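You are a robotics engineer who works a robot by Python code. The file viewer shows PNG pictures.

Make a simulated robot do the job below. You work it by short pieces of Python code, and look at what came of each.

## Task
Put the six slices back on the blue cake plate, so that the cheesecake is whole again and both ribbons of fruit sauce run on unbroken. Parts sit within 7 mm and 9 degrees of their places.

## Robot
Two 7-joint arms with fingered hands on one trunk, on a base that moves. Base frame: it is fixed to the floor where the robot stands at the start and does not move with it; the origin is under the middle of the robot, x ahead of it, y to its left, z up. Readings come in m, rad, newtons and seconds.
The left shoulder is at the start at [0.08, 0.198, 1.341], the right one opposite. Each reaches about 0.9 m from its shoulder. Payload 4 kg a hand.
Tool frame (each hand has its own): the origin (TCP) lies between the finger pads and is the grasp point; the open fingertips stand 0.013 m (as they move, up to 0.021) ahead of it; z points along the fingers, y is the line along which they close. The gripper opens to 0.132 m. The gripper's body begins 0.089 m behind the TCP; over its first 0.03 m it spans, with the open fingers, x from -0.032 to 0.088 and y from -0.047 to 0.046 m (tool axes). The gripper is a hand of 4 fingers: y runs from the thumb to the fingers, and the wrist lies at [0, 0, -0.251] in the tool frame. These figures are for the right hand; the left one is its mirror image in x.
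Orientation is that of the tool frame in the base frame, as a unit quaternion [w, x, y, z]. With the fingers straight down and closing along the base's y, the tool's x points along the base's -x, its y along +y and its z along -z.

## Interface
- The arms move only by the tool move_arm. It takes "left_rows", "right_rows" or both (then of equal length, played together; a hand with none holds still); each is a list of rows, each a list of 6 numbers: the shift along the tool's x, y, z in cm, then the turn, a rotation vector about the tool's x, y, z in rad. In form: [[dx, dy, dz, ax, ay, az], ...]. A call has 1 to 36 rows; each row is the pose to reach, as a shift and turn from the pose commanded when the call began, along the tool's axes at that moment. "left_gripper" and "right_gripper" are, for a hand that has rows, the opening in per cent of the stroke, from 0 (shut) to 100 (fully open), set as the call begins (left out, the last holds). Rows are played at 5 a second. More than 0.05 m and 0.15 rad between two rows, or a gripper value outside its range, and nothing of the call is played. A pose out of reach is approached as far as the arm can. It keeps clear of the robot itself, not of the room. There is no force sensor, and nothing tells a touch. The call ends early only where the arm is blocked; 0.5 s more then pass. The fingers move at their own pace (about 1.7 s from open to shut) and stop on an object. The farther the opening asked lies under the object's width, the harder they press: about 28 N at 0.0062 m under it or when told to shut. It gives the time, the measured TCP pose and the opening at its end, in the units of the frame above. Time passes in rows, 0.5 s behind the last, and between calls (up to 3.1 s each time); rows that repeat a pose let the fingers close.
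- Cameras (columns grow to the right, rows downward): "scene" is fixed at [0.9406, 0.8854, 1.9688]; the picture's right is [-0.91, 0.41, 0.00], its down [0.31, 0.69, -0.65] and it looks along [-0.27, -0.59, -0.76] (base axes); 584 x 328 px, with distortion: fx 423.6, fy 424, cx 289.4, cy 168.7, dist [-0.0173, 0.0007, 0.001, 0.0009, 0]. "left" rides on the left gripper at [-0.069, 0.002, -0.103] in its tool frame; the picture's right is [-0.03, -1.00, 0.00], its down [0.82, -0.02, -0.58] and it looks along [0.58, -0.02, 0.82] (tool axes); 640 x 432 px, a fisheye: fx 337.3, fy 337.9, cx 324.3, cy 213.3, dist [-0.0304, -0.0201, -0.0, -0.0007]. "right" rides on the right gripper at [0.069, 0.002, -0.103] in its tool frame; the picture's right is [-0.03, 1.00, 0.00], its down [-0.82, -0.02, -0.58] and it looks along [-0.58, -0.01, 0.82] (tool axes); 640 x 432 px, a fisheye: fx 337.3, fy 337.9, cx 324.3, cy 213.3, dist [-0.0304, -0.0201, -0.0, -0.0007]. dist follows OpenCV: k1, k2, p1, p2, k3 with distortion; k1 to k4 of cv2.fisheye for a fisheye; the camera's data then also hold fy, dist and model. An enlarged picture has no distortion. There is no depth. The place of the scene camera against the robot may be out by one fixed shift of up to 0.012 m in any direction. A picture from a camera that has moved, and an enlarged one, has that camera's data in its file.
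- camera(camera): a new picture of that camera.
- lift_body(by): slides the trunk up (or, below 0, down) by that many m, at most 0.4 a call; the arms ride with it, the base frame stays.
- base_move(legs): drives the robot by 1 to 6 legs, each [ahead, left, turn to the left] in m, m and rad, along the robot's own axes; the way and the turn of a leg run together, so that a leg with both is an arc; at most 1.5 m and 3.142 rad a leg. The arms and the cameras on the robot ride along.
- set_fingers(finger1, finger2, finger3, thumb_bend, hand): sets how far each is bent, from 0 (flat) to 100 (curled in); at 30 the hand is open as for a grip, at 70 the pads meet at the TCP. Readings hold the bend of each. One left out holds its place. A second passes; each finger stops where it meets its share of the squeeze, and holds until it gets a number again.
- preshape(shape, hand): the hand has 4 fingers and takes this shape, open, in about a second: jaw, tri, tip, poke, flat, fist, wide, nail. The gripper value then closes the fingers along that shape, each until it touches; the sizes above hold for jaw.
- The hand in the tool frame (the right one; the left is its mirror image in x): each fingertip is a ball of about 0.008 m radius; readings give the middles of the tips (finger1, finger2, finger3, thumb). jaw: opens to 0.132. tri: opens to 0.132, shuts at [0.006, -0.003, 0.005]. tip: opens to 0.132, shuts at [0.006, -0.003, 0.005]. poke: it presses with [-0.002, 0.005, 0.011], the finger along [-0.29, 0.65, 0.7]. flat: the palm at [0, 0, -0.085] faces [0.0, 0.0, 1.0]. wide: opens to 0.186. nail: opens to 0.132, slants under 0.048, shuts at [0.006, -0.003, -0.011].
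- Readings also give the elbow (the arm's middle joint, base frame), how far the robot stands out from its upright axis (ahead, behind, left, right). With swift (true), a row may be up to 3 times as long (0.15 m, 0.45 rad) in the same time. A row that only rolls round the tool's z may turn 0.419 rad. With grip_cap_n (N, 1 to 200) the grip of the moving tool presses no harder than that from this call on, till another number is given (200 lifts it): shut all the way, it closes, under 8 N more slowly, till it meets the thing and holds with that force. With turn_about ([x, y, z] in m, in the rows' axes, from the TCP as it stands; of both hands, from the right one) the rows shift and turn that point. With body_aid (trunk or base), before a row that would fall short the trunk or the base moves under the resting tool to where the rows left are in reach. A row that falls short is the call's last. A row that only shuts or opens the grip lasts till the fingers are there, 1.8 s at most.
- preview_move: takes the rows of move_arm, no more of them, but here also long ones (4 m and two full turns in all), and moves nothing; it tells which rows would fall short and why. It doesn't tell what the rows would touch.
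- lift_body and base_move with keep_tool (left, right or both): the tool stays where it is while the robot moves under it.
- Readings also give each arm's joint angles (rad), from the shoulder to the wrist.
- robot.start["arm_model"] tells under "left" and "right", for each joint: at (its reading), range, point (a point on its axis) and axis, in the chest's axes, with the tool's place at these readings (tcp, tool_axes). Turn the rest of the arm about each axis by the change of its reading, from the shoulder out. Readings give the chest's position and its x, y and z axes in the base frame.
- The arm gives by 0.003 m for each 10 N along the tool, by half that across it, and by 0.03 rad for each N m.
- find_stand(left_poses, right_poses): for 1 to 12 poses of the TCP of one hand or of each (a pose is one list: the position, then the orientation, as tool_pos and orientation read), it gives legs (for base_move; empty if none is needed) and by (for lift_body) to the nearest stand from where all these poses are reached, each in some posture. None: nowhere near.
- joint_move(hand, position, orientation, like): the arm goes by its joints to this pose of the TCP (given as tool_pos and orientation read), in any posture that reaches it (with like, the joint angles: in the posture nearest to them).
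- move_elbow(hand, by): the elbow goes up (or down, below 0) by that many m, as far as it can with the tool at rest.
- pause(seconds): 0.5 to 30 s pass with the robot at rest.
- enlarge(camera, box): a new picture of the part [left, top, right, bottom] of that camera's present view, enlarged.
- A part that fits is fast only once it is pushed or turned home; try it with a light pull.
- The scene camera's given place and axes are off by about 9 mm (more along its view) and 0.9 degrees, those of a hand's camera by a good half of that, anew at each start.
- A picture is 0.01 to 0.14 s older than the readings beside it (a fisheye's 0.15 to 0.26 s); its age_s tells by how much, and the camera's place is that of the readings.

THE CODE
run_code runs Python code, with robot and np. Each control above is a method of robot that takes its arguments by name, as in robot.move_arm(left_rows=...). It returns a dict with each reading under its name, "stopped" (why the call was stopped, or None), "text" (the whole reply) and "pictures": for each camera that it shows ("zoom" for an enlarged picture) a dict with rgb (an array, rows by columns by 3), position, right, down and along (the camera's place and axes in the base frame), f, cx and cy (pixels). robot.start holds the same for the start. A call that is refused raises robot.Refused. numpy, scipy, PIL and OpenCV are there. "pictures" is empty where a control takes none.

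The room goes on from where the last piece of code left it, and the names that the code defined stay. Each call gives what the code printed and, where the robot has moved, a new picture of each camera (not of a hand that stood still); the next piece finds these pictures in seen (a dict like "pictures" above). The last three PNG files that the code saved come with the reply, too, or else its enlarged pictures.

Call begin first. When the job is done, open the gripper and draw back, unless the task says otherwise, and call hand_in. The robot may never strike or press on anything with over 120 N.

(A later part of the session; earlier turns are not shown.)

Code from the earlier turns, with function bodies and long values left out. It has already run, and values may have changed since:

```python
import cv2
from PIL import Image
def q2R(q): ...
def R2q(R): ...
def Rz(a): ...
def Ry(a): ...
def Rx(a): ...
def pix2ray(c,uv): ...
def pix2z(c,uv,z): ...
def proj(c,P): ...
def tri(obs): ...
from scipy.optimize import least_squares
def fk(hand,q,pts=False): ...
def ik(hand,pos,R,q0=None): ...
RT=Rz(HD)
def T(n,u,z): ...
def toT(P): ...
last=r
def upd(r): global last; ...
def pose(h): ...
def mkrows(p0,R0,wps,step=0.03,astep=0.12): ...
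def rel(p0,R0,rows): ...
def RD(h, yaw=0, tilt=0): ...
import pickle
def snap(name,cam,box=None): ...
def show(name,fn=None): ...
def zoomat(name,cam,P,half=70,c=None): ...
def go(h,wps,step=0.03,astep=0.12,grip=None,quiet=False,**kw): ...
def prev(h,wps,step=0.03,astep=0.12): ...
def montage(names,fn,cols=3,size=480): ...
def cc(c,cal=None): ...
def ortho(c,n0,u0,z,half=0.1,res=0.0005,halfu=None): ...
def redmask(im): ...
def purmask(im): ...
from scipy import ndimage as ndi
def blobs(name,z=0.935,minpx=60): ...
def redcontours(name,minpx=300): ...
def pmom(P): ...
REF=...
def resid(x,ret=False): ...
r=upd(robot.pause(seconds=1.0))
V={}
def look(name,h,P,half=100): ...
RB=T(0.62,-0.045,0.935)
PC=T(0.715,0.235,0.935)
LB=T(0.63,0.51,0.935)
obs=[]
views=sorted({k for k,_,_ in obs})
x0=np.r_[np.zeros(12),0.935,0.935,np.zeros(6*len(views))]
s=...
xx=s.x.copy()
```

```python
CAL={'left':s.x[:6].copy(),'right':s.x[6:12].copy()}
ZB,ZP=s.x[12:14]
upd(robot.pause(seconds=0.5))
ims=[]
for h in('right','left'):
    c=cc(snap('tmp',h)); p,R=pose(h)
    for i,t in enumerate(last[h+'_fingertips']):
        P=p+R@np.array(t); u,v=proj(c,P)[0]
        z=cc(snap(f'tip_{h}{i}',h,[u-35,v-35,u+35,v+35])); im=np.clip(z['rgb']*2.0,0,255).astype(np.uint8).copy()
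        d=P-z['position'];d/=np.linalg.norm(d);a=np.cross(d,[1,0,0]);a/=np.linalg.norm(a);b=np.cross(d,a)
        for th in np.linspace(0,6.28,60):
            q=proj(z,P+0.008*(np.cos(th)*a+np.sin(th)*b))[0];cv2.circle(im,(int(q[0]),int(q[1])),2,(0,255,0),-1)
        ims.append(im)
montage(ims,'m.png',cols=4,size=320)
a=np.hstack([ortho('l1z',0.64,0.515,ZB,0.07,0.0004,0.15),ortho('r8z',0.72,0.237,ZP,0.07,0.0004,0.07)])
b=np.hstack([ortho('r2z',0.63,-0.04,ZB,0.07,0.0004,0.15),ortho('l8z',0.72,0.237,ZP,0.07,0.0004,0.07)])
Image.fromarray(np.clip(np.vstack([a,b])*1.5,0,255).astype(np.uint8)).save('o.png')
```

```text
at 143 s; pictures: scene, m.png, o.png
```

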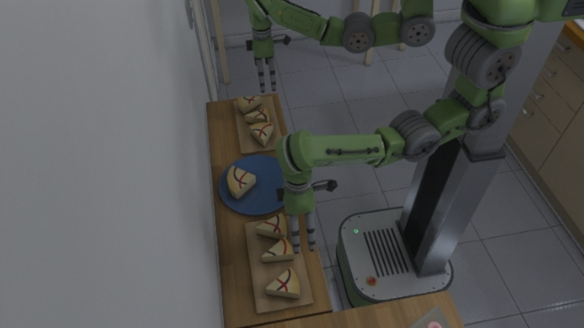

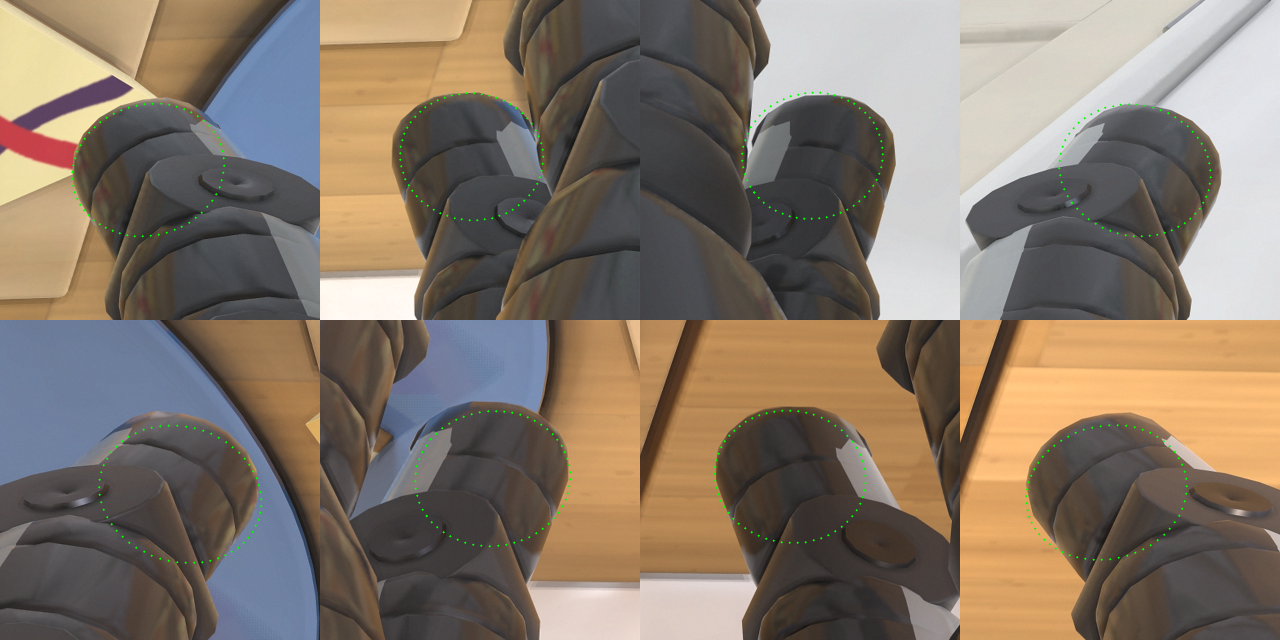

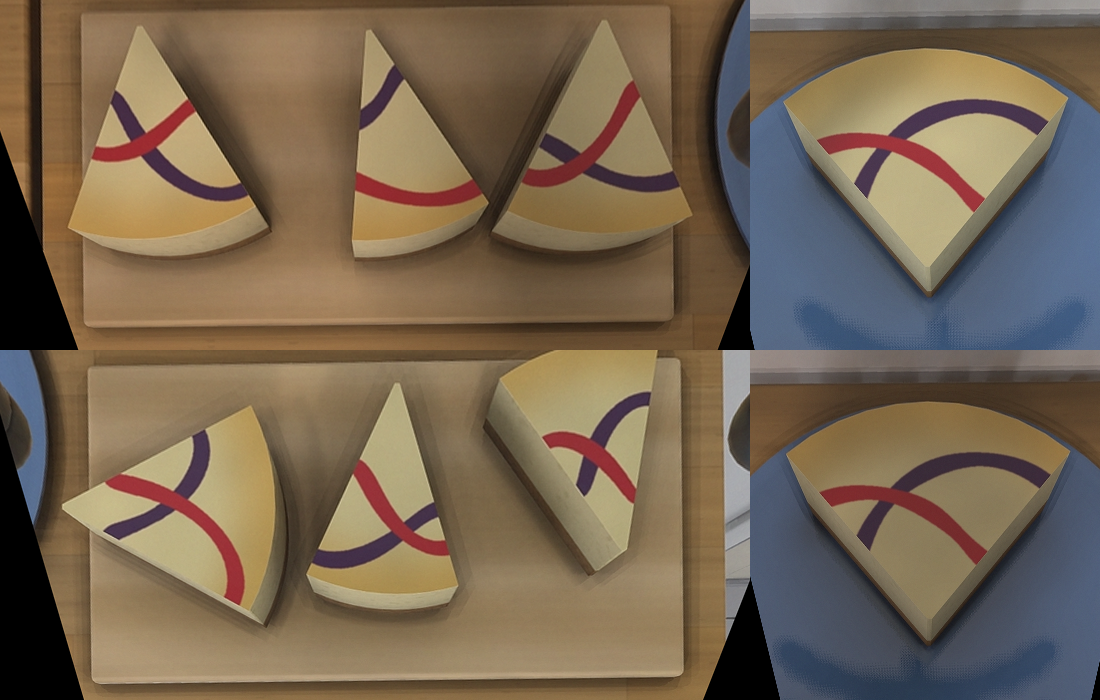

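```python
def grip(h,g,n=1,**kw):
    return upd(robot.move_arm(**{h+'_rows':[[0]*6]*n,h+'_gripper':g},**kw))
ims=[]
for sh in('jaw','tri','tip'):
    r=upd(robot.preshape(shape=sh,hand='right'))
    for g in(100,70,50,35,20):
        r=grip('right',g); r=upd(robot.pause(seconds=0.5))
        print(sh,g,r['right_finger_gap'],r['right_bend'],r['right_fingertips'])
        if g in(50,):
            ims.append(robot.camera(camera='right')['pictures']['right']['rgb'])
Image.fromarray(np.clip(np.hstack(ims)*1.4,0,255).astype(np.uint8)).save('m.png')
```

```text
jaw 100 0.1319 [30.0, 30.0, 30.0, 30.0] [[0.0179, 0.0736, 0.0053], [-0.0175, 0.0744, 0.0045], [-0.0184, -0.074, 0.0052], [0.018, -0.0739, 0.0051]]
jaw 70 0.0911 [42.0, 42.0, 42.0, 43.0] [[0.0182, 0.0538, 0.005], [-0.0177, 0.0541, 0.0049], [-0.0179, -0.0543, 0.0054], [0.0173, -0.0542, 0.0069]]
jaw 50 0.0658 [50.0, 50.0, 50.0, 50.0] [[0.0179, 0.0405, 0.0052], [-0.0179, 0.0417, 0.0056], [-0.0179, -0.0408, 0.0054], [0.018, -0.0412, 0.0047]]
jaw 35 0.045 [56.0, 56.0, 56.0, 56.0] [[0.0178, 0.0311, 0.0048], [-0.0172, 0.0311, 0.0052], [-0.0182, -0.0311, 0.0058], [0.0178, -0.031, 0.0045]]
jaw 20 0.0274 [62.0, 62.0, 62.0, 62.0] [[0.0184, 0.0211, 0.0046], [-0.0181, 0.0202, 0.0049], [-0.0177, -0.0211, 0.0046], [0.0185, -0.0213, 0.0051]]
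tri 100 0.132 [30.0, 30.0, 30.0, 30.0] [[0.0189, 0.0741, 0.0055], [-0.0185, 0.0744, 0.006], [-0.0182, -0.0746, 0.0057], [0.0177, -0.0739, 0.0054]]
tri 70 0.09 [42.0, 42.0, 42.0, 43.0] [[0.0186, 0.0537, 0.0057], [-0.0179, 0.0539, 0.0046], [-0.0182, -0.0541, 0.0056], [0.0175, -0.055, 0.0046]]
tri 50 0.0654 [50.0, 50.0, 50.0, 50.0] [[0.018, 0.0413, 0.005], [-0.018, 0.0414, 0.0049], [-0.0179, -0.0415, 0.0054], [0.0173, -0.0408, 0.005]]
tri 35 0.0451 [56.0, 56.0, 56.0, 57.0] [[0.0181, 0.0314, 0.0055], [-0.0177, 0.0314, 0.0052], [-0.018, -0.0307, 0.0057], [0.0178, -0.0313, 0.0052]]
tri 20 0.0261 [62.0, 62.0, 62.0, 62.0] [[0.0178, 0.0213, 0.0043], [-0.0178, 0.021, 0.0047], [-0.0186, -0.0207, 0.0046], [0.0181, -0.0208, 0.0056]]
tip 100 0.1311 [30.0, 30.0, 30.0, 30.0] [[0.0182, 0.074, 0.0052], [-0.0185, 0.0744, 0.0045], [-0.0178, -0.0741, 0.0048], [0.0176, -0.0747, 0.0053]]
tip 70 0.0905 [42.0, 42.0, 42.0, 43.0] [[0.018, 0.0546, 0.0056], [-0.0183, 0.0541, 0.0051], [-0.0171, -0.0544, 0.0048], [0.0176, -0.0536, 0.0046]]
tip 50 0.0657 [50.0, 50.0, 50.0, 50.0] [[0.0173, 0.0414, 0.005], [-0.0174, 0.0408, 0.0047], [-0.0183, -0.0411, 0.0047], [0.0185, -0.0409, 0.0044]]
tip 35 0.0459 [56.0, 56.0, 56.0, 56.0] [[0.0174, 0.0306, 0.0052], [-0.0175, 0.0311, 0.0049], [-0.017, -0.0312, 0.0044], [0.0177, -0.0311, 0.0047]]
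tip 20 0.0251 [62.0, 62.0, 62.0, 62.0] [[0.0179, 0.0218, 0.0043], [-0.0181, 0.0204, 0.0053], [-0.018, -0.0214, 0.0047], [0.0183, -0.0208, 0.0055]]
at 172 s; pictures: scene, right, m.png
```

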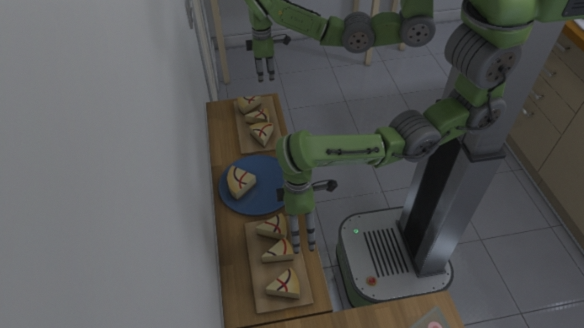

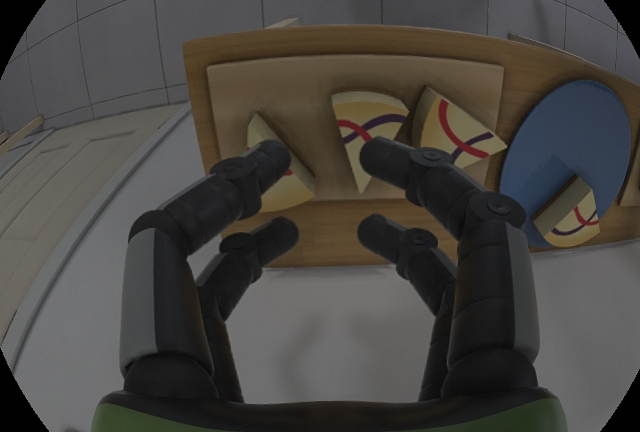

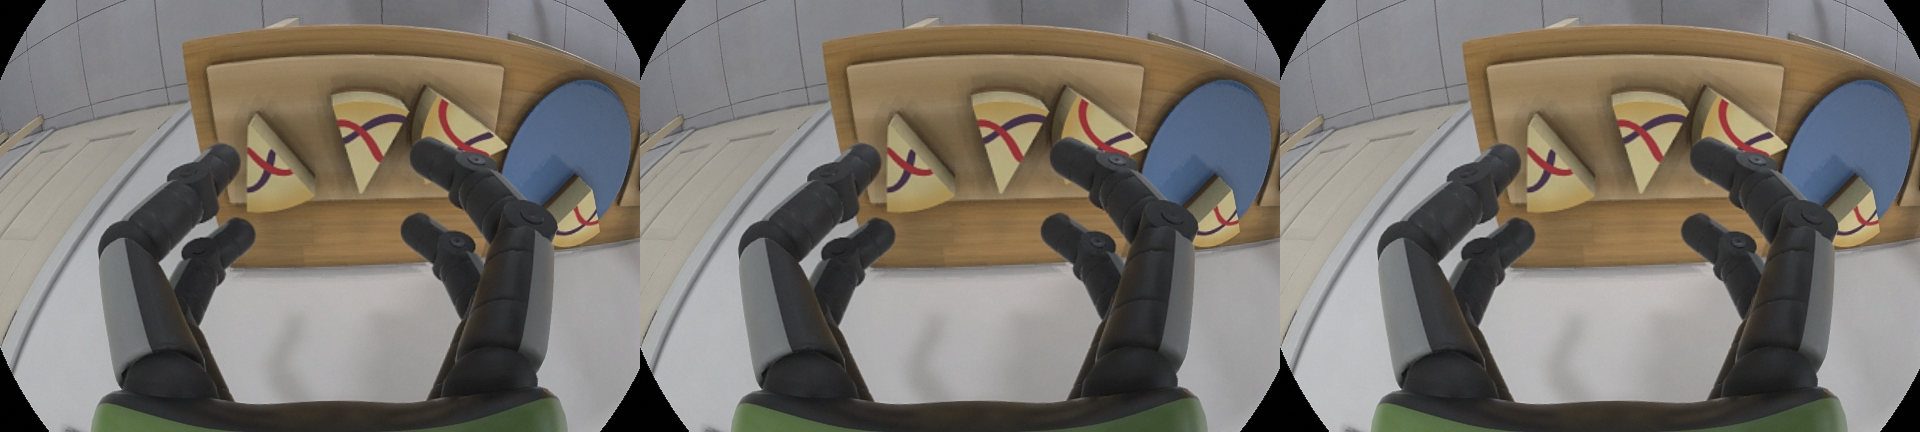

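```python
def profile(h,x=0.018,res=0.0004):
    upd(robot.pause(seconds=0.5))
    c=cc(snap('tmp',h));p,R=pose(h)
    ys=np.arange(-0.1,0.1,res);zs=np.arange(-0.09,0.03,res)
    Z,Y=np.meshgrid(zs,ys,indexing='ij')
    P=p+np.stack([np.full(Z.size,x if h=='right' else -x),Y.ravel(),Z.ravel()],1)@R.T
    uv=proj(c,P).astype(np.float32)
    im=cv2.remap(c['rgb'],uv[:,0].reshape(Z.shape),uv[:,1].reshape(Z.shape),cv2.INTER_CUBIC)
    im=np.clip(im*1.6,0,255).astype(np.uint8)
    for g in range(0,len(ys),25): im[:,g]=im[:,g]//2+[0,60,0]
    for g in range(0,len(zs),25): im[g]=im[g]//2+[0,60,0]
    return im
ims=[]
r=upd(robot.preshape(shape='jaw',hand='right'))
for g in(60,40,20):
    grip('right',g);ims.append(profile('right'))
for b in((0,50,50,10),(20,50,50,15),(85,30,30,20)):
    r=upd(robot.set_fingers(finger1=b[0],finger2=b[1],finger3=b[2],thumb_bend=b[3],hand='right'));ims.append(profile('right'))
    print(b,last['right_bend'],last['right_fingertips'])
r=upd(robot.set_fingers(finger1=100,hand='right'));r=upd(robot.pause(seconds=0.5));print(last['right_bend'],last['right_fingertips'])
print(r['text'])
r=upd(robot.preshape(shape='jaw',hand='right'))
Image.fromarray(np.vstack([np.hstack(ims[:3]),np.hstack(ims[3:])])).save('m.png')
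```

```text
(0, 50, 50, 10) [12.0, 50.0, 50.0, 21.0] [[0.0186, 0.0931, -0.0063], [-0.0184, 0.0411, 0.0057], [-0.0175, -0.0414, 0.0049], [0.0183, -0.0936, -0.0048]]
(20, 50, 50, 15) [20.0, 50.0, 50.0, 28.0] [[0.0178, 0.0854, 0.0001], [-0.0184, 0.0411, 0.0057], [-0.0175, -0.0414, 0.0049], [0.0174, -0.0898, -0.0035]]
(85, 30, 30, 20) [70.0, 30.0, 29.0, 31.0] [[0.018, 0.0069, 0.0056], [-0.0181, 0.0742, 0.0054], [-0.0179, -0.0745, 0.0059], [0.0181, -0.0859, -0.0001]]
[91.0, 29.0, 29.0, 31.0] [[0.0184, -0.022, -0.0259], [-0.0181, 0.0742, 0.0054], [-0.0175, -0.0754, 0.0055], [0.0183, -0.0864, -0.0012]]
clock: 185.7
left_tool_pos: [0.7089, 0.355, 1.0711]
left_orientation: [0.0, 0.992, -0.124, 0.002]
left_finger_gap: 0.132
left_shape: jaw
left_bend: [30.0, 30.0, 30.0, 30.0]
left_fingertips: [[-0.0176, 0.074, 0.0046], [0.0185, 0.0739, 0.0044], [0.0186, -0.0736, 0.0056], [-0.0176, -0.0736, 0.005]]
left_joint angles: [0.253, -0.265, 1.454, 0.768, 2.122, 2.546, 0.304]
left_elbow: [0.413, 0.3538, 1.2425]
right_tool_pos: [0.5636, -0.2253, 1.072]
right_orientation: [0.001, 0.121, 0.993, 0.002]
right_finger_gap: 0.0547
right_shape: fingers
right_bend: [91.0, 29.0, 29.0, 31.0]
right_fingertips: [[0.0184, -0.022, -0.0259], [-0.0181, 0.0742, 0.0054], [-0.0175, -0.0754, 0.0055], [0.0183, -0.0864, -0.0012]]
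right_joint angles: [0.234, -0.223, 1.393, 0.808, 2.08, 2.602, 0.258]
right_elbow: [0.3007, -0.0894, 1.2373]
trunk travel left (down, up): [-0.84, 0.0]
robot x, y, heading: [0.1592, 0.1816, -0.254]
stands out: [0.552, 0.275, 0.387, 0.394]
chest position: [0.1594, 0.1856, 1.4336]
chest axes: [[0.9676, -0.2523, -0.0021], [0.2523, 0.9677, 0.0], [0.0021, -0.0005, 1.0]]
at 187 s; pictures: scene, right, m.png
```

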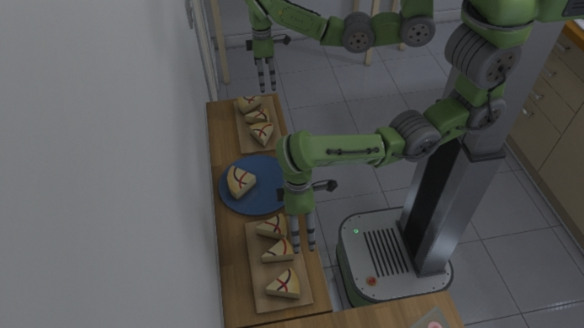

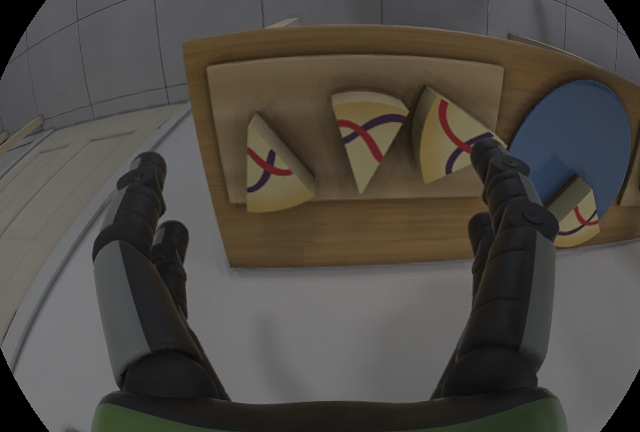

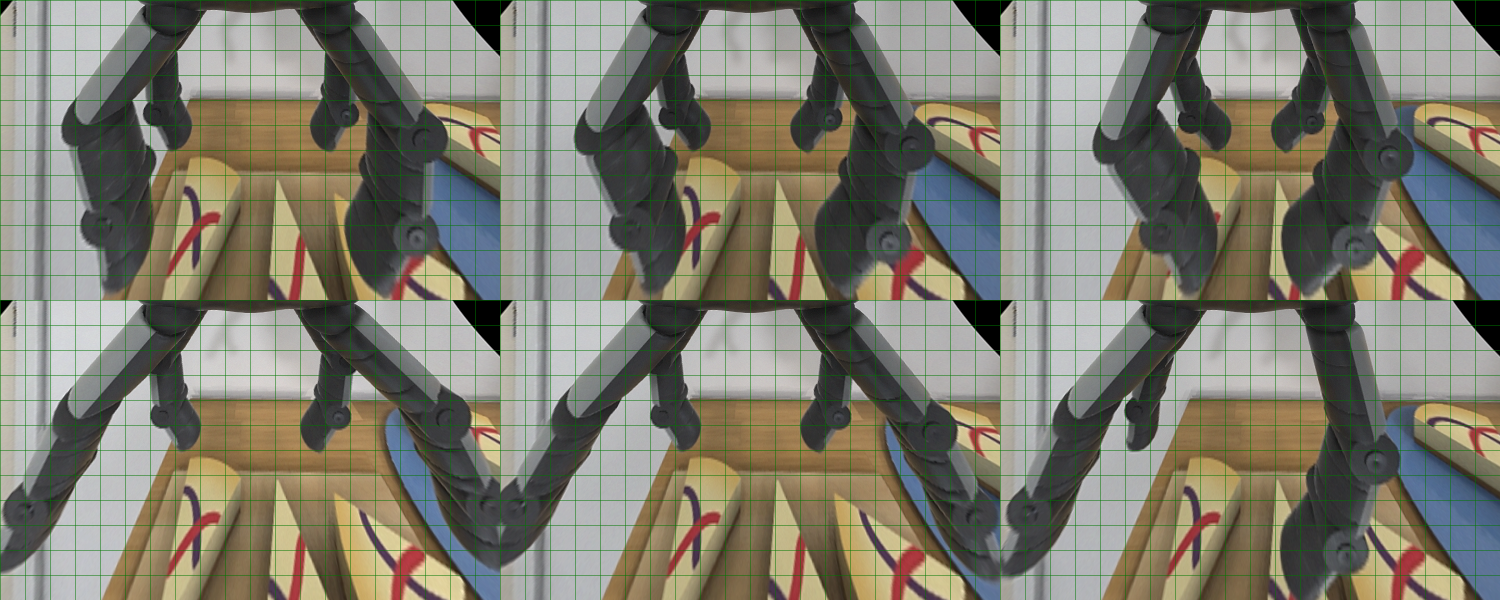

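```python
def ncc_h(names,n0,u0,half,zs,halfu=None,res=0.0005):
    out=[]
    for z in zs:
        ims=[cv2.cvtColor(ortho(k,n0,u0,z,half,res,halfu),cv2.COLOR_RGB2GRAY).astype(np.float32) for k in names]
        ims=[cv2.GaussianBlur(i,(0,0),1)-cv2.GaussianBlur(i,(0,0),5) for i in ims]
        ims=[(i-i.mean())/i.std() for i in ims]
        out.append(np.mean([np.mean(ims[i]*ims[j]) for i in range(len(ims)) for j in range(i)]))
    return out
a=[ortho(k,0.68,0.235,0.885,0.17,0.0006) for k in('r6','r7','r9','r10','l6','l9')]
Image.fromarray(np.clip(np.vstack([np.hstack(a[:3]),np.hstack(a[3:])])*1.6,0,255).astype(np.uint8)).save('m.png')
```

```text
at 187 s; pictures: m.png
```

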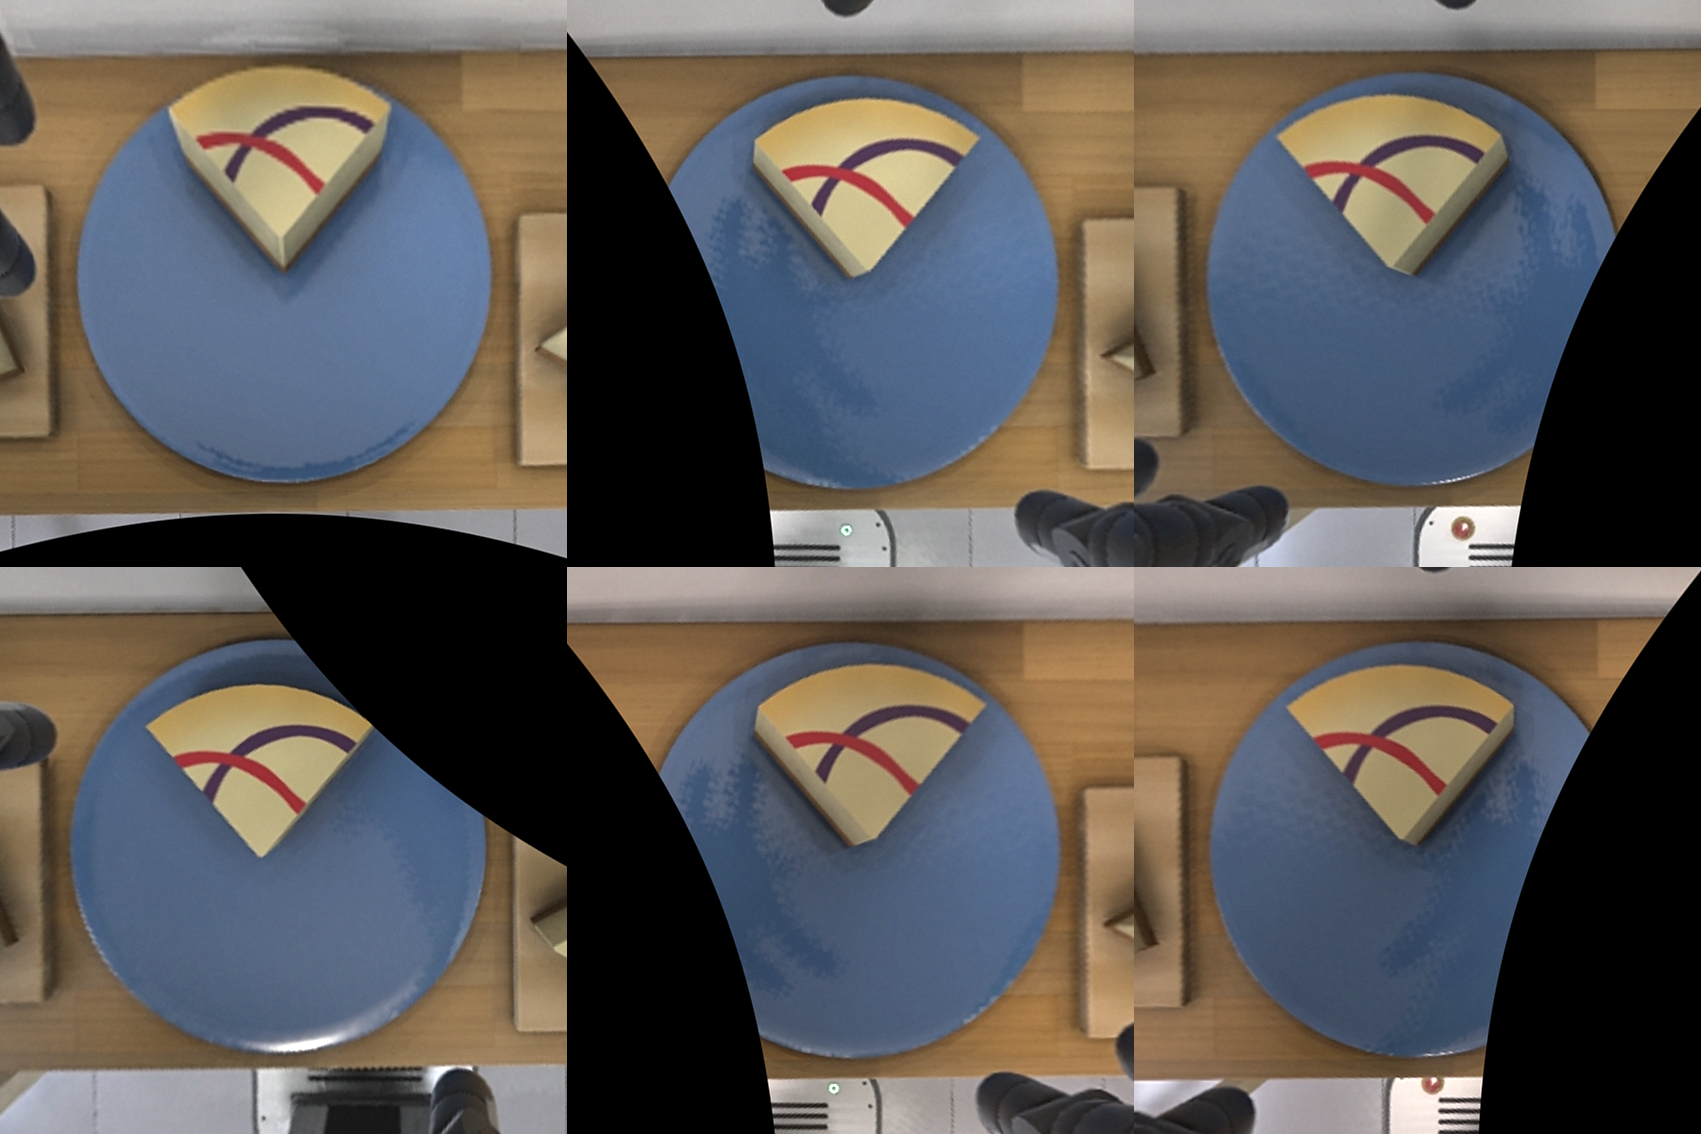

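```python
def e2(a): return np.array([np.cos(np.radians(a)),np.sin(np.radians(a))])
def P3(xy,z): 
    xy=np.atleast_2d(xy); return np.c_[xy,np.full(len(xy),z)]@RT.T
def sample(c,xy,z,blur=0.8):
    uv=proj(c,P3(xy,z)); im=cv2.GaussianBlur(c['rgb'].astype(np.float32),(0,0),blur)
    ok=(uv[:,0]>1)&(uv[:,1]>1)&(uv[:,0]<im.shape[1]-2)&(uv[:,1]<im.shape[0]-2)
    return np.stack([ndi.map_coordinates(im[...,k],[uv[:,1],uv[:,0]],order=1) for k in range(3)],1),ok
def outline(x):
    cx,cy,b,th,R=x; c0=np.array([cx,cy]); P=[];N=[];K=[]
    for k,sg in enumerate((-1,1)):
        for r in np.linspace(0.01,0.082,30): P.append(c0+r*e2(b+sg*th/2));N.append(e2(b+sg*(th/2+90)));K.append(k)
    for a in np.linspace(-th/2+3,th/2-3,30): P.append(c0+R*e2(b+a));N.append(e2(b+a));K.append(2)
    return np.array(P),np.array(N),np.array(K)
def fitsector(name,x,z,ws=(0.004,0.002,0.001)):
    c=cc(name); x=np.array(x,float)
    for w in ws:
        P,N,K=outline(x); ts=np.arange(-w,w+1e-9,0.0001)
        S,ok=sample(c,(P[:,None]+N[:,None]*ts[None,:,None]).reshape(-1,2),z)
        S=np.log(S+5).reshape(len(P),len(ts),3);ok=ok.reshape(len(P),-1).all(1)
        g=np.linalg.norm(np.gradient(S,axis=1),axis=2); Q=P+N*ts[g.argmax(1)][:,None]
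        Q,Kk=Q[ok],K[ok]
        def f(y):
            d=Q-y[:2]
            return 1000*np.where(Kk==0,d@e2(y[2]-y[3]/2-90),np.where(Kk==1,d@e2(y[2]+y[3]/2+90),np.linalg.norm(d,axis=1)-y[4]))
        s=least_squares(f,x,loss='cauchy',f_scale=0.2,x_scale=[.001,.001,1,1,.001]);x=s.x
    return x,np.median(np.abs(s.fun))
def init(tip,c1,c2,n0,u0):
    f=lambda p:np.array([n0-p[1]*0.0004,u0-p[0]*0.0004]);t,a,b=f(tip),f(c1),f(c2)
    m=(a+b)/2-t; bb=np.degrees(np.arctan2(m[1],m[0])); t=t-0.002*e2(bb)
    th=np.degrees(np.arccos((a-t)@(b-t)/np.linalg.norm(a-t)/np.linalg.norm(b-t)))
    return [*t,bb,th,0.088]
I0={'F':init((137,26),(68,227),(255,203),0.71,0.665),'E':init((369,29),(354,238),(488,198),0.71,0.665),'D':init((605,19),(504,213),(691,213),0.71,0.665),
'C':init((62,157),(251,55),(252,263),0.70,0.11),'B':init((397,32),(307,223),(457,236),0.70,0.11),'A':init((625,199),(500,30),(660,-12),0.70,0.11),'P':init((179,268),(33,101),(318,97),0.79,0.307)}
VW={'A':['r5z','r2z','r1z'],'B':['r2z','r1z','r3z'],'C':['r4z','r2z','r1z'],'D':['l5z','l1z','l3z'],'E':['l5z','l1z','l3z'],'F':['l4z','l1z','l2z'],'P':['r8z','l8z','r10z','l7z']}
FIT={};ims=[]
for k in VW:
    for v in VW[k]:
        z=ZP if k=='P' else ZB
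        x,e=fitsector(v,I0[k],z);FIT[k,v]=x;print(k,v,x.round(4),round(e,2))
    v=VW[k][0];x=FIT[k,v];m=x[:2]+0.045*e2(x[2])
    im=np.clip(ortho(v,m[0],m[1],z,0.065,0.0003)*1.5,0,255).astype(np.uint8)
    for p in outline(x)[0]: cv2.circle(im,(int(round((m[1]+0.065-p[1])/0.0003)),int(round((m[0]+0.065-p[0])/0.0003))),1,(0,255,0),-1)
    ims.append(im)
montage(ims,'m.png',cols=4,size=400)
```

```text
A r5z [ 0.6174 -0.1405 13.3899 44.1758  0.0886] 0.09
A r2z [ 0.6172 -0.1403 13.4732 44.2822  0.0879] 0.16
A r1z [ 0.6159 -0.1389 13.5479 44.0041  0.0868] 0.06
B r2z [  0.6901  -0.0491 175.4925  40.9172   0.0873] 0.11
B r1z [  0.6878  -0.048  175.7894  41.1212   0.0868] 0.09
B r3z [  0.6917  -0.0478 175.7391  40.8766   0.0878] 0.1
C r4z [  0.6372   0.0886 -90.3956  56.2783   0.087 ] 0.03
C r2z [  0.6366   0.0897 -90.708   56.3184   0.0898] 0.14
C r1z [  0.6354   0.0881 -90.1549  55.5416   0.0879] 0.1
D l5z [  0.7046   0.4239 178.7343  50.2302   0.0872] 0.07
D l1z [  0.7063   0.424  178.4701  50.5271   0.089 ] 0.13
D l3z [  0.7054   0.4245 178.6297  50.2068   0.0879] 0.12
E l5z [   0.7012    0.519  -164.6965   38.2688    0.0867] 0.08
E l1z [   0.7014    0.5188 -164.7606   38.1149    0.0871] 0.1
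E l3z [   0.7022    0.5199 -164.8022   38.1869    0.0875] 0.1
F l4z [   0.7032    0.612  -173.4118   51.2165    0.0872] 0.08
F l1z [   0.7022    0.6096 -173.3447   51.452     0.0874] 0.1
F l2z [   0.7022    0.6122 -173.5931   51.2961    0.0879] 0.09
P r8z [ 0.6823  0.2362  0.6317 79.9269  0.0886] 0.09
P l8z [ 0.6814  0.2354  0.3783 79.9762  0.0884] 0.08
P r10z [ 0.6829  0.2354  0.492  80.4857  0.0896] 0.1
P l7z [ 0.6796  0.2355  0.7739 80.1928  0.0902] 0.1
at 187 s; pictures: m.png
```

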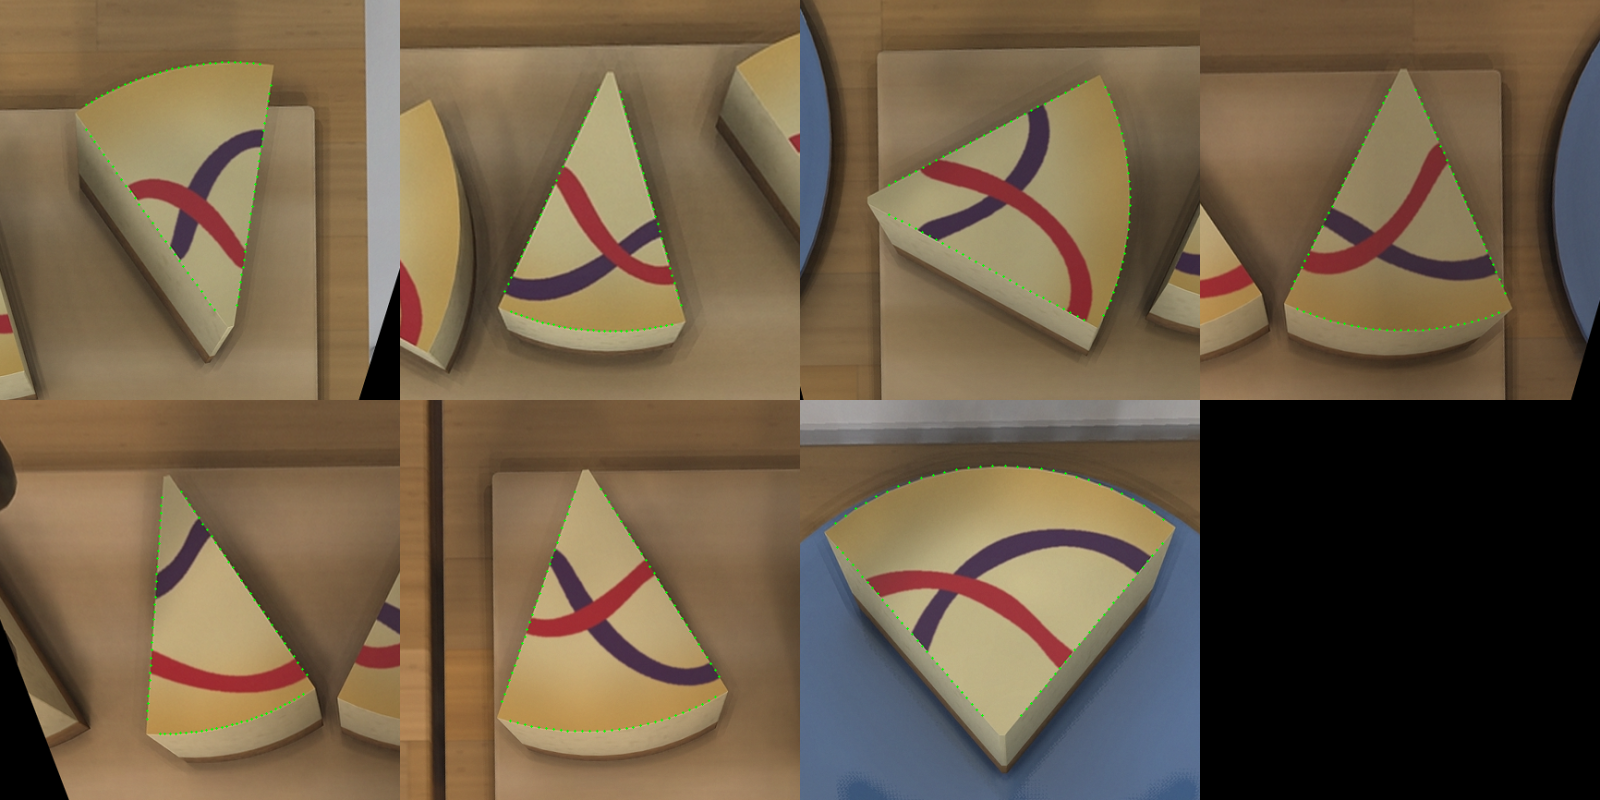

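```python
TH={'P':79.9,'E':38.1,'C':56.1,'A':44.0,'F':51.1,'B':40.8,'D':50.0}
ORDER='PECAFBD'; CEN=np.array([0.6805,0.2357]); KERF=0.001
TB={};a=0.55-TH['P']/2
for k in ORDER: TB[k]=a+TH[k]/2;a+=TH[k]
TGT={k:np.r_[CEN+KERF/np.sin(np.radians(TH[k]/2))*e2(TB[k]),TB[k]] for k in ORDER}
print(TGT)
def rot2(a): a=np.radians(a);return np.array([[np.cos(a),-np.sin(a)],[np.sin(a),np.cos(a)]])
res=0.0003;g=np.arange(0.1,-0.1,-res);N,U=np.meshgrid(g+CEN[0],g+CEN[1],indexing='ij');XY=np.c_[N.ravel(),U.ravel()]
out=np.zeros((len(XY),3))
for k in ORDER:
    L=(XY-TGT[k][:2])@rot2(TB[k]); m=(np.abs(np.degrees(np.arctan2(L[:,1],L[:,0])))<TH[k]/2)&(np.hypot(*L.T)<0.0875)
    v=VW[k][0];x=FIT[k,v]
    out[m]=sample(cc(v),L[m]@rot2(x[2]).T+x[:2],ZP if k=='P' else ZB)[0]
Image.fromarray(np.clip(out.reshape(*N.shape,3)*1.6,0,255).astype(np.uint8)).save('cake.png')
def side(v,x,sg,ztop):
    c=cc(v);rs=np.arange(-0.01,0.1,0.0003);zs=np.arange(0.94,0.87,-0.0002)
    Z,Rr=np.meshgrid(zs,rs,indexing='ij')
    P=np.c_[x[:2]+Rr.ravel()[:,None]*e2(x[2]+sg*x[3]/2),Z.ravel()]@RT.T
    uv=proj(c,P).astype(np.float32)
    im=np.clip(cv2.remap(c['rgb'],uv[:,0].reshape(Z.shape),uv[:,1].reshape(Z.shape),cv2.INTER_CUBIC)*2.2,0,255).astype(np.uint8)
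    im[::50,::4]=[0,255,0];return im
x,_=fitsector('r9z',FIT['P','r8z'],ZP);x2,_=fitsector('r6z',FIT['P','r8z'],ZP)
Image.fromarray(np.hstack([side('r9z',x,-1,ZP),side('r6z',x2,1,ZP),side('r2z',FIT['A','r2z'],1,ZB),side('l2z',FIT['F','l2z'],1,ZB)])).save('m.png')
```

```text
{'P': array([0.68205727, 0.23571495, 0.55      ]), 'E': array([ 0.68205269,  0.23834121, 59.55      ]), 'C': array([  0.67989069,   0.2377374 , 106.65      ]), 'A': array([  0.67804824,   0.2367559 , 156.7       ]), 'F': array([  0.67838601,   0.23474772, 204.25      ]), 'B': array([  0.67952821,   0.23300076, 250.2       ]), 'D': array([  0.6815224 ,   0.23356608, 295.6       ])}
at 187 s; pictures: cake.png, m.png
```

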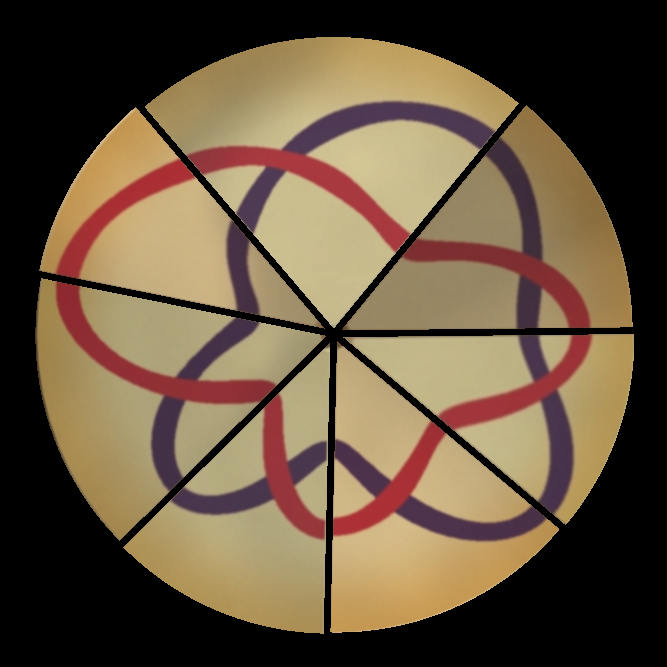

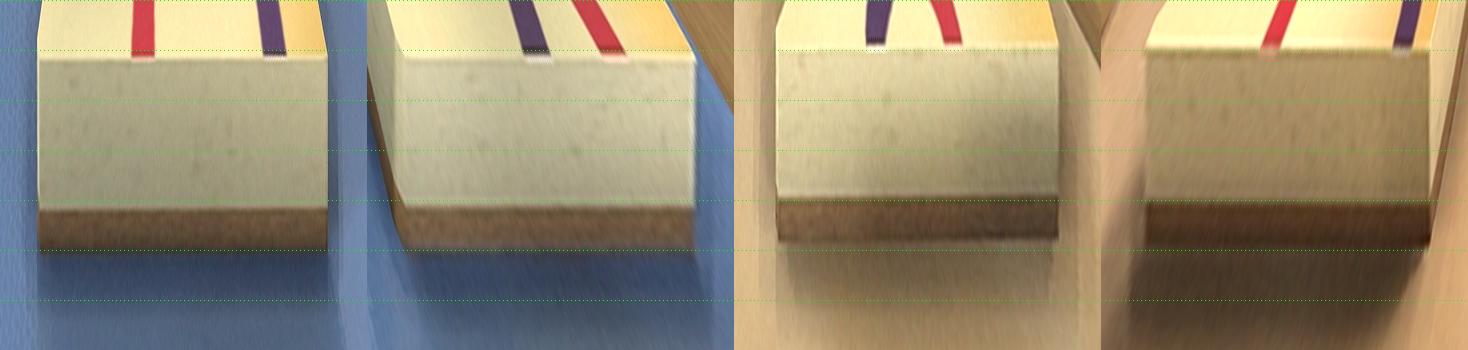

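```python
def cls(S):
    S=S+1.0; r=(S[...,0]>1.9*S[...,1])&(S[...,2]>0.7*S[...,1])
    p=(S[...,2]>1.15*S[...,1])&(S[...,0]>1.08*S[...,1])&~r
    y=(S[...,2]<0.9*S[...,1])&(S[...,0]<1.6*S[...,1])
    return r,p,y
TPL={}
for k in ORDER:
    v=VW[k][0];x=FIT[k,v];res=0.0002
    gx=np.arange(0,0.092,res);gy=np.arange(-0.06,0.06,res);X,Y=np.meshgrid(gx,gy,indexing='ij');L=np.c_[X.ravel(),Y.ravel()]
    S=sample(cc(v),L@rot2(x[2]).T+x[:2],ZP if k=='P' else ZB)[0].reshape(*X.shape,3)
    h=np.radians(TH[k]/2); dist=np.minimum(X*np.sin(h)-np.abs(Y)*np.cos(h),0.087-np.hypot(X,Y))
    r,p,y=cls(S); r&=dist>0;p&=dist>0
    r=ndi.binary_opening(r,iterations=3);p=ndi.binary_opening(p,iterations=3)
    G=S[...,1]; 
    t={'in':[],'pts':[],'nrm':[],'col':[]}
    for ci,(m,o) in enumerate(((r,p),(p,r))):
        mi=ndi.binary_erosion(m,iterations=4); idx=np.argwhere(mi)[::25]; t['in'].append(np.c_[gx[idx[:,0]],gy[idx[:,1]]])
        sm=ndi.gaussian_filter(m.astype(float),3); d0,d1=np.gradient(sm)
        b=m&~ndi.binary_erosion(m)&(dist>0.002)&~ndi.binary_dilation(o,iterations=14)
        idx=np.argwhere(b)[::5]; n=-np.c_[d0[tuple(idx.T)],d1[tuple(idx.T)]];n/=np.linalg.norm(n,axis=1,keepdims=True)
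        P=np.c_[gx[idx[:,0]],gy[idx[:,1]]]
        ts=np.linspace(-0.0015,0.0015,31);Q=P[:,None]+n[:,None]*ts[None,:,None]
        g=ndi.map_coordinates(G,[Q[...,0]/res,(Q[...,1]+0.06)/res],order=1)
        lo,hi=g[:,:3].mean(1),g[:,-3:].mean(1); fr=np.clip((hi[:,None]-g)/(hi-lo)[:,None],0,1).mean(1)
        P=P+n*((fr-0.5)*0.0031)[:,None]
        t['pts'].append(P);t['nrm'].append(n);t['col'].append(np.full(len(P),ci))
    for a in('pts','nrm','col'): t[a]=np.concatenate(t[a])
    TPL[k]=t
def samp3(c,im,P):
    uv=proj(c,P); ok=(uv[:,0]>1)&(uv[:,1]>1)&(uv[:,0]<im.shape[1]-2)&(uv[:,1]<im.shape[0]-2)
    return np.stack([ndi.map_coordinates(im[...,k],[uv[:,1],uv[:,0]],order=1) for k in range(3)],1),ok
def place3(L,x):
    # x: n,u,yaw,z,pitch(deg, rim up +),roll ; pivot at X=0.057
    Rm=Rz(x[2])@Ry(-x[4])@Rx(x[5]); Q=np.c_[L-[0.057,0],np.zeros(len(L))]@Rm.T
    return (Q+np.r_[np.array(x[:2])+0.057*e2(x[2]),x[3]])@RT.T
def track(k,name,x0,z,rng=0.008,arng=12,free=3):
    c=cc(name);t=TPL[k];im=cv2.GaussianBlur(c['rgb'].astype(np.float32),(0,0),0.7)
    x=np.r_[x0[:3],z,0,0].astype(float)
    if rng>0:
        m0=x[:2]+0.057*e2(x[2]);res=0.0005;hf=0.085
        o=ortho(name,m0[0],m0[1],z,hf,res);r,p,_=cls(o.astype(float))
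        ms=[ndi.gaussian_filter(a.astype(float),1.5) for a in(r,p)]
        ds=np.arange(-rng,rng+1e-9,0.001);D=np.array([(a,b) for a in ds for b in ds]);best=(-1,)
        for da in np.arange(-arng,arng+0.1,2):
            sc_=0
            for ci in(0,1):
                Q=(t['in'][ci][::2]-[0.057,0])@rot2(x[2]+da).T; I=np.clip(np.round((hf-(Q[None]+D[:,None]))/res).astype(int),0,o.shape[0]-1)
                sc_=sc_+ms[ci][I[...,0],I[...,1]].sum(1)
            j=sc_.argmax()
            if sc_[j]>best[0]: best=(sc_[j],D[j],da)
        x[2]+=best[2];x[:2]=m0+best[1]-0.057*e2(x[2])
    ts=np.linspace(-0.002,0.002,33)
    for it in range(3):
        Q=t['pts'][:,None]+t['nrm'][:,None]*ts[None,:,None]
        S,ok=samp3(c,im,place3(Q.reshape(-1,2),x));S=S.reshape(len(Q),len(ts),3);ok=ok.reshape(len(Q),-1).all(1)
        r,p,_=cls(S[:,:3].mean(1));_,_,y=cls(S[:,-3:].mean(1));g=S[...,1];lo,hi=g[:,:3].mean(1),g[:,-3:].mean(1)
        ok&=np.where(t['col']==0,r,p)&y&(hi>1.6*lo)
        if ok.sum()<10: return x,(int(ok.sum()),None)
        fr=np.clip((hi[:,None]-g)/np.maximum(hi-lo,1)[:,None],0,1).mean(1)
        W=place3(t['pts']+t['nrm']*((fr-0.5)*0.004125)[:,None],x)[ok]; d=W-c['position']
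        def f(y_):
            xx=np.r_[y_,x[free:]]; O=place3(np.array([[0,0],[1.,0],[0,1.]]),xx); ex,ey=O[1]-O[0],O[2]-O[0];nz=np.cross(ex,ey)
            H=c['position']+d*(((O[0]-c['position'])@nz)/(d@nz))[:,None]-O[0]
            return 1000*np.sum((np.c_[H@ex,H@ey]-t['pts'][ok])*t['nrm'][ok],1)
        s=least_squares(f,x[:free],loss='soft_l1',f_scale=0.2,x_scale=[.001,.001,1,.001,1,1][:free]);x[:free]=s.x
    return x,(round(float(ok.mean()),2),round(float(np.sqrt(np.mean(s.fun**2))),2))
POS={}
for k in ORDER:
    o=[]
    for v in VW[k]:
        x,q=track(k,v,FIT[k,VW[k][0]][:3]+[0.003,-0.003,5],ZP if k=='P' else ZB);x6,q6=track(k,v,x,x[3],0,free=6);print(k,v,x.round(4),q,x6.round(4),q6);o.append(x[:3])
    POS[k]=np.mean(o,0)
```

```text
P r8z [0.6823 0.2362 0.6283 0.9283 0.     0.    ] (1.0, 0.01) [0.6823 0.2361 0.6476 0.9284 0.0264 0.0413] (1.0, 0.01)
P l8z [0.6812 0.2354 0.3085 0.9283 0.     0.    ] (1.0, 0.05) [ 0.6812  0.2352  0.6059  0.9283 -0.2699  0.3443] (1.0, 0.03)
P r10z [0.6841 0.2365 0.4634 0.9283 0.     0.    ] (1.0, 0.03) [0.684  0.2365 0.4536 0.9285 0.6315 0.5701] (1.0, 0.02)
P l7z [0.6813 0.2344 0.5906 0.9283 0.     0.    ] (1.0, 0.04) [ 0.6812  0.2348  0.4957  0.9295 -0.6205 -0.0321] (1.0, 0.03)
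E l5z [   0.7012    0.519  -164.6188    0.9302    0.        0.    ] (1.0, 0.03) [   0.7011    0.5189 -164.6212    0.9303   -0.0651    0.1886] (1.0, 0.03)
E l1z [   0.701     0.5186 -164.7822    0.9302    0.        0.    ] (1.0, 0.03) [   0.7009    0.5187 -164.6128    0.9304   -0.2346   -0.125 ] (1.0, 0.03)
E l3z [   0.7018    0.5197 -165.1842    0.9302    0.        0.    ] (1.0, 0.07) [   0.7014    0.5203 -164.5452    0.9319   -0.8164   -0.7156] (1.0, 0.04)
C r4z [  0.6372   0.0886 -90.3974   0.9302   0.       0.    ] (1.0, 0.01) [  0.6371   0.0886 -90.4177   0.9304   0.0696  -0.0056] (1.0, 0.01)
C r2z [  0.6376   0.0871 -90.4509   0.9302   0.       0.    ] (1.0, 0.02) [  0.6377   0.0871 -90.4654   0.93    -0.1218   0.1843] (1.0, 0.02)
C r1z [  0.6357   0.0874 -90.3746   0.9302   0.       0.    ] (1.0, 0.03) [  0.636    0.0882 -90.4425   0.9289  -0.1198   0.271 ] (1.0, 0.02)
A r5z [ 0.6174 -0.1405 13.395   0.9302  0.      0.    ] (1.0, 0.02) [ 0.6172 -0.1405 13.4081  0.9306 -0.0326  0.0818] (1.0, 0.01)
A r2z [ 0.6168 -0.1403 13.3021  0.9302  0.      0.    ] (1.0, 0.07) [ 0.6183 -0.1414 13.3652  0.9271  0.0286 -0.1232] (1.0, 0.02)
A r1z [ 0.6148 -0.139  13.3261  0.9302  0.      0.    ] (1.0, 0.1) [ 0.6162 -0.1392 13.528   0.9261 -0.0117  0.3334] (1.0, 0.02)
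F l4z [   0.7032    0.612  -173.4028    0.9302    0.        0.    ] (1.0, 0.01) [   0.7031    0.6119 -173.4402    0.9304    0.1076    0.1147] (1.0, 0.01)
F l1z [   0.702     0.6096 -173.4183    0.9302    0.        0.    ] (1.0, 0.02) [   0.7018    0.6095 -173.4341    0.9306    0.1331    0.1238] (1.0, 0.02)
F l2z [   0.7016    0.6122 -173.4731    0.9302    0.        0.    ] (1.0, 0.04) [   0.7013    0.6114 -173.4031    0.9316    0.1357    0.3824] (1.0, 0.02)
B r2z [  0.6901  -0.0491 175.4857   0.9302   0.       0.    ] (1.0, 0.04) [  0.6896  -0.0489 175.6761   0.9319   0.0664  -1.0019] (1.0, 0.03)
B r1z [  0.6883  -0.0484 175.5091   0.9302   0.       0.    ] (1.0, 0.04) [  0.6884  -0.0483 175.4968   0.9301  -1.0389  -0.6357] (1.0, 0.03)
B r3z [  0.6915  -0.0479 175.6308   0.9302   0.       0.    ] (1.0, 0.06) [  0.6911  -0.047  175.4676   0.9331   0.9216  -0.0259] (1.0, 0.03)
D l5z [  0.7046   0.4239 178.7341   0.9302   0.       0.    ] (1.0, 0.03) [  0.7044   0.4239 178.6725   0.9307  -0.1691   0.2293] (1.0, 0.03)
D l1z [  0.7043   0.4233 178.6483   0.9302   0.       0.    ] (1.0, 0.03) [  0.7042   0.4235 178.6631   0.9306  -0.2073   0.0161] (1.0, 0.03)
D l3z [  0.7049   0.4245 178.5435   0.9302   0.       0.    ] (1.0, 0.05) [  0.7046   0.4253 178.6268   0.9316  -0.1225  -0.3385] (1.0, 0.03)
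at 187 s; pictures: none, as the robot has not moved
```

```python
def bend(y): return float(30+(0.074-y)/0.00165)
def fing(h,near,far,wait=0):
    near=np.broadcast_to(near,2);far=np.broadcast_to(far,2)
    r=upd(robot.set_fingers(finger1=bend(near[0]),thumb_bend=bend(near[1]),finger2=bend(far[0]),finger3=bend(far[1]),hand=h))
    if wait: r=upd(robot.pause(seconds=wait))
    print('tips y',[t[1] for t in r[h+'_fingertips']]);return r
def hp(h,x,X,ztip,Y=0,flip=False,dyaw=0):
    # hand pose with the TCP at slice-frame (X,Y), fingertip centres at height ztip
    p=np.array(x[:2])+rot2(x[2])@[X,Y]
    return T(p[0],p[1],ztip+0.005),RD(h,x[2]+dyaw+(0 if flip else 180))
def ycon(k,gx): hh=np.radians(TH[k]/2); return gx*np.tan(hh)+0.008/np.cos(hh)
cnt=[0]
def see(h,ks,zs,half=140,rng=0.008,free=3,at=None):
    cnt[0]+=1;nm=f'v{cnt[0]}'
    zs=np.broadcast_to(zs,len(ks))
    m=POS[ks[0]][:2]+0.04*e2(POS[ks[0]][2]) if at is None else at
    look(nm,h,T(m[0],m[1],zs[0]),half);out={}
    for k,z in zip(ks,zs):
        x,q=track(k,nm+'z',POS[k],z,rng,free=free);out[k]=x
        print(' ',k,x[:(3 if free==3 else 6)].round(4),q,'vs POS',((x[:2]-POS[k][:2])*1000).round(1),round((x[2]-POS[k][2]+180)%360-180,1))
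    return out
def tipsin(h,x):
    p,R=pose(h);W=toT(p+np.array(last[h+'_fingertips'])@R.T)
    return np.c_[(W[:,:2]-x[:2])@rot2(x[2]),W[:,2]].round(4)
h='left';k='E'
fing(h,0.012,ycon(k,0.062)+0.0035,0.5)
go(h,[hp(h,POS[k],0.080,1.0),hp(h,POS[k],0.080,0.948)],step=0.02)
o=see(h,'ED',ZB,170);print(tipsin(h,o['E']))
```

```text
tips y [0.0141, 0.0356, -0.0353, -0.0132]
left at [0.6224 0.4957 0.9508] err mm [-1.7 -2.5 -2.2] deg [-0.12  0.11 -0.15] gap 0.0115 q [0.194, -0.099, 0.96, 0.89, 2.382, 2.178, 0.881]
  E [   0.6952    0.4993 -176.8617] (0, None) vs POS [ -6.1 -19.8] -12.0
  D [  0.7066   0.4248 175.3095] (0.23, 0.11) vs POS [2.  0.9] -3.3
[[ 0.0866  0.015   0.9447]
 [ 0.0475  0.0288  0.9455]
 [ 0.062  -0.0406  0.9454]
 [ 0.093  -0.0115  0.9458]]
at 191 s; pictures: scene, left, 243_zoom.png
```

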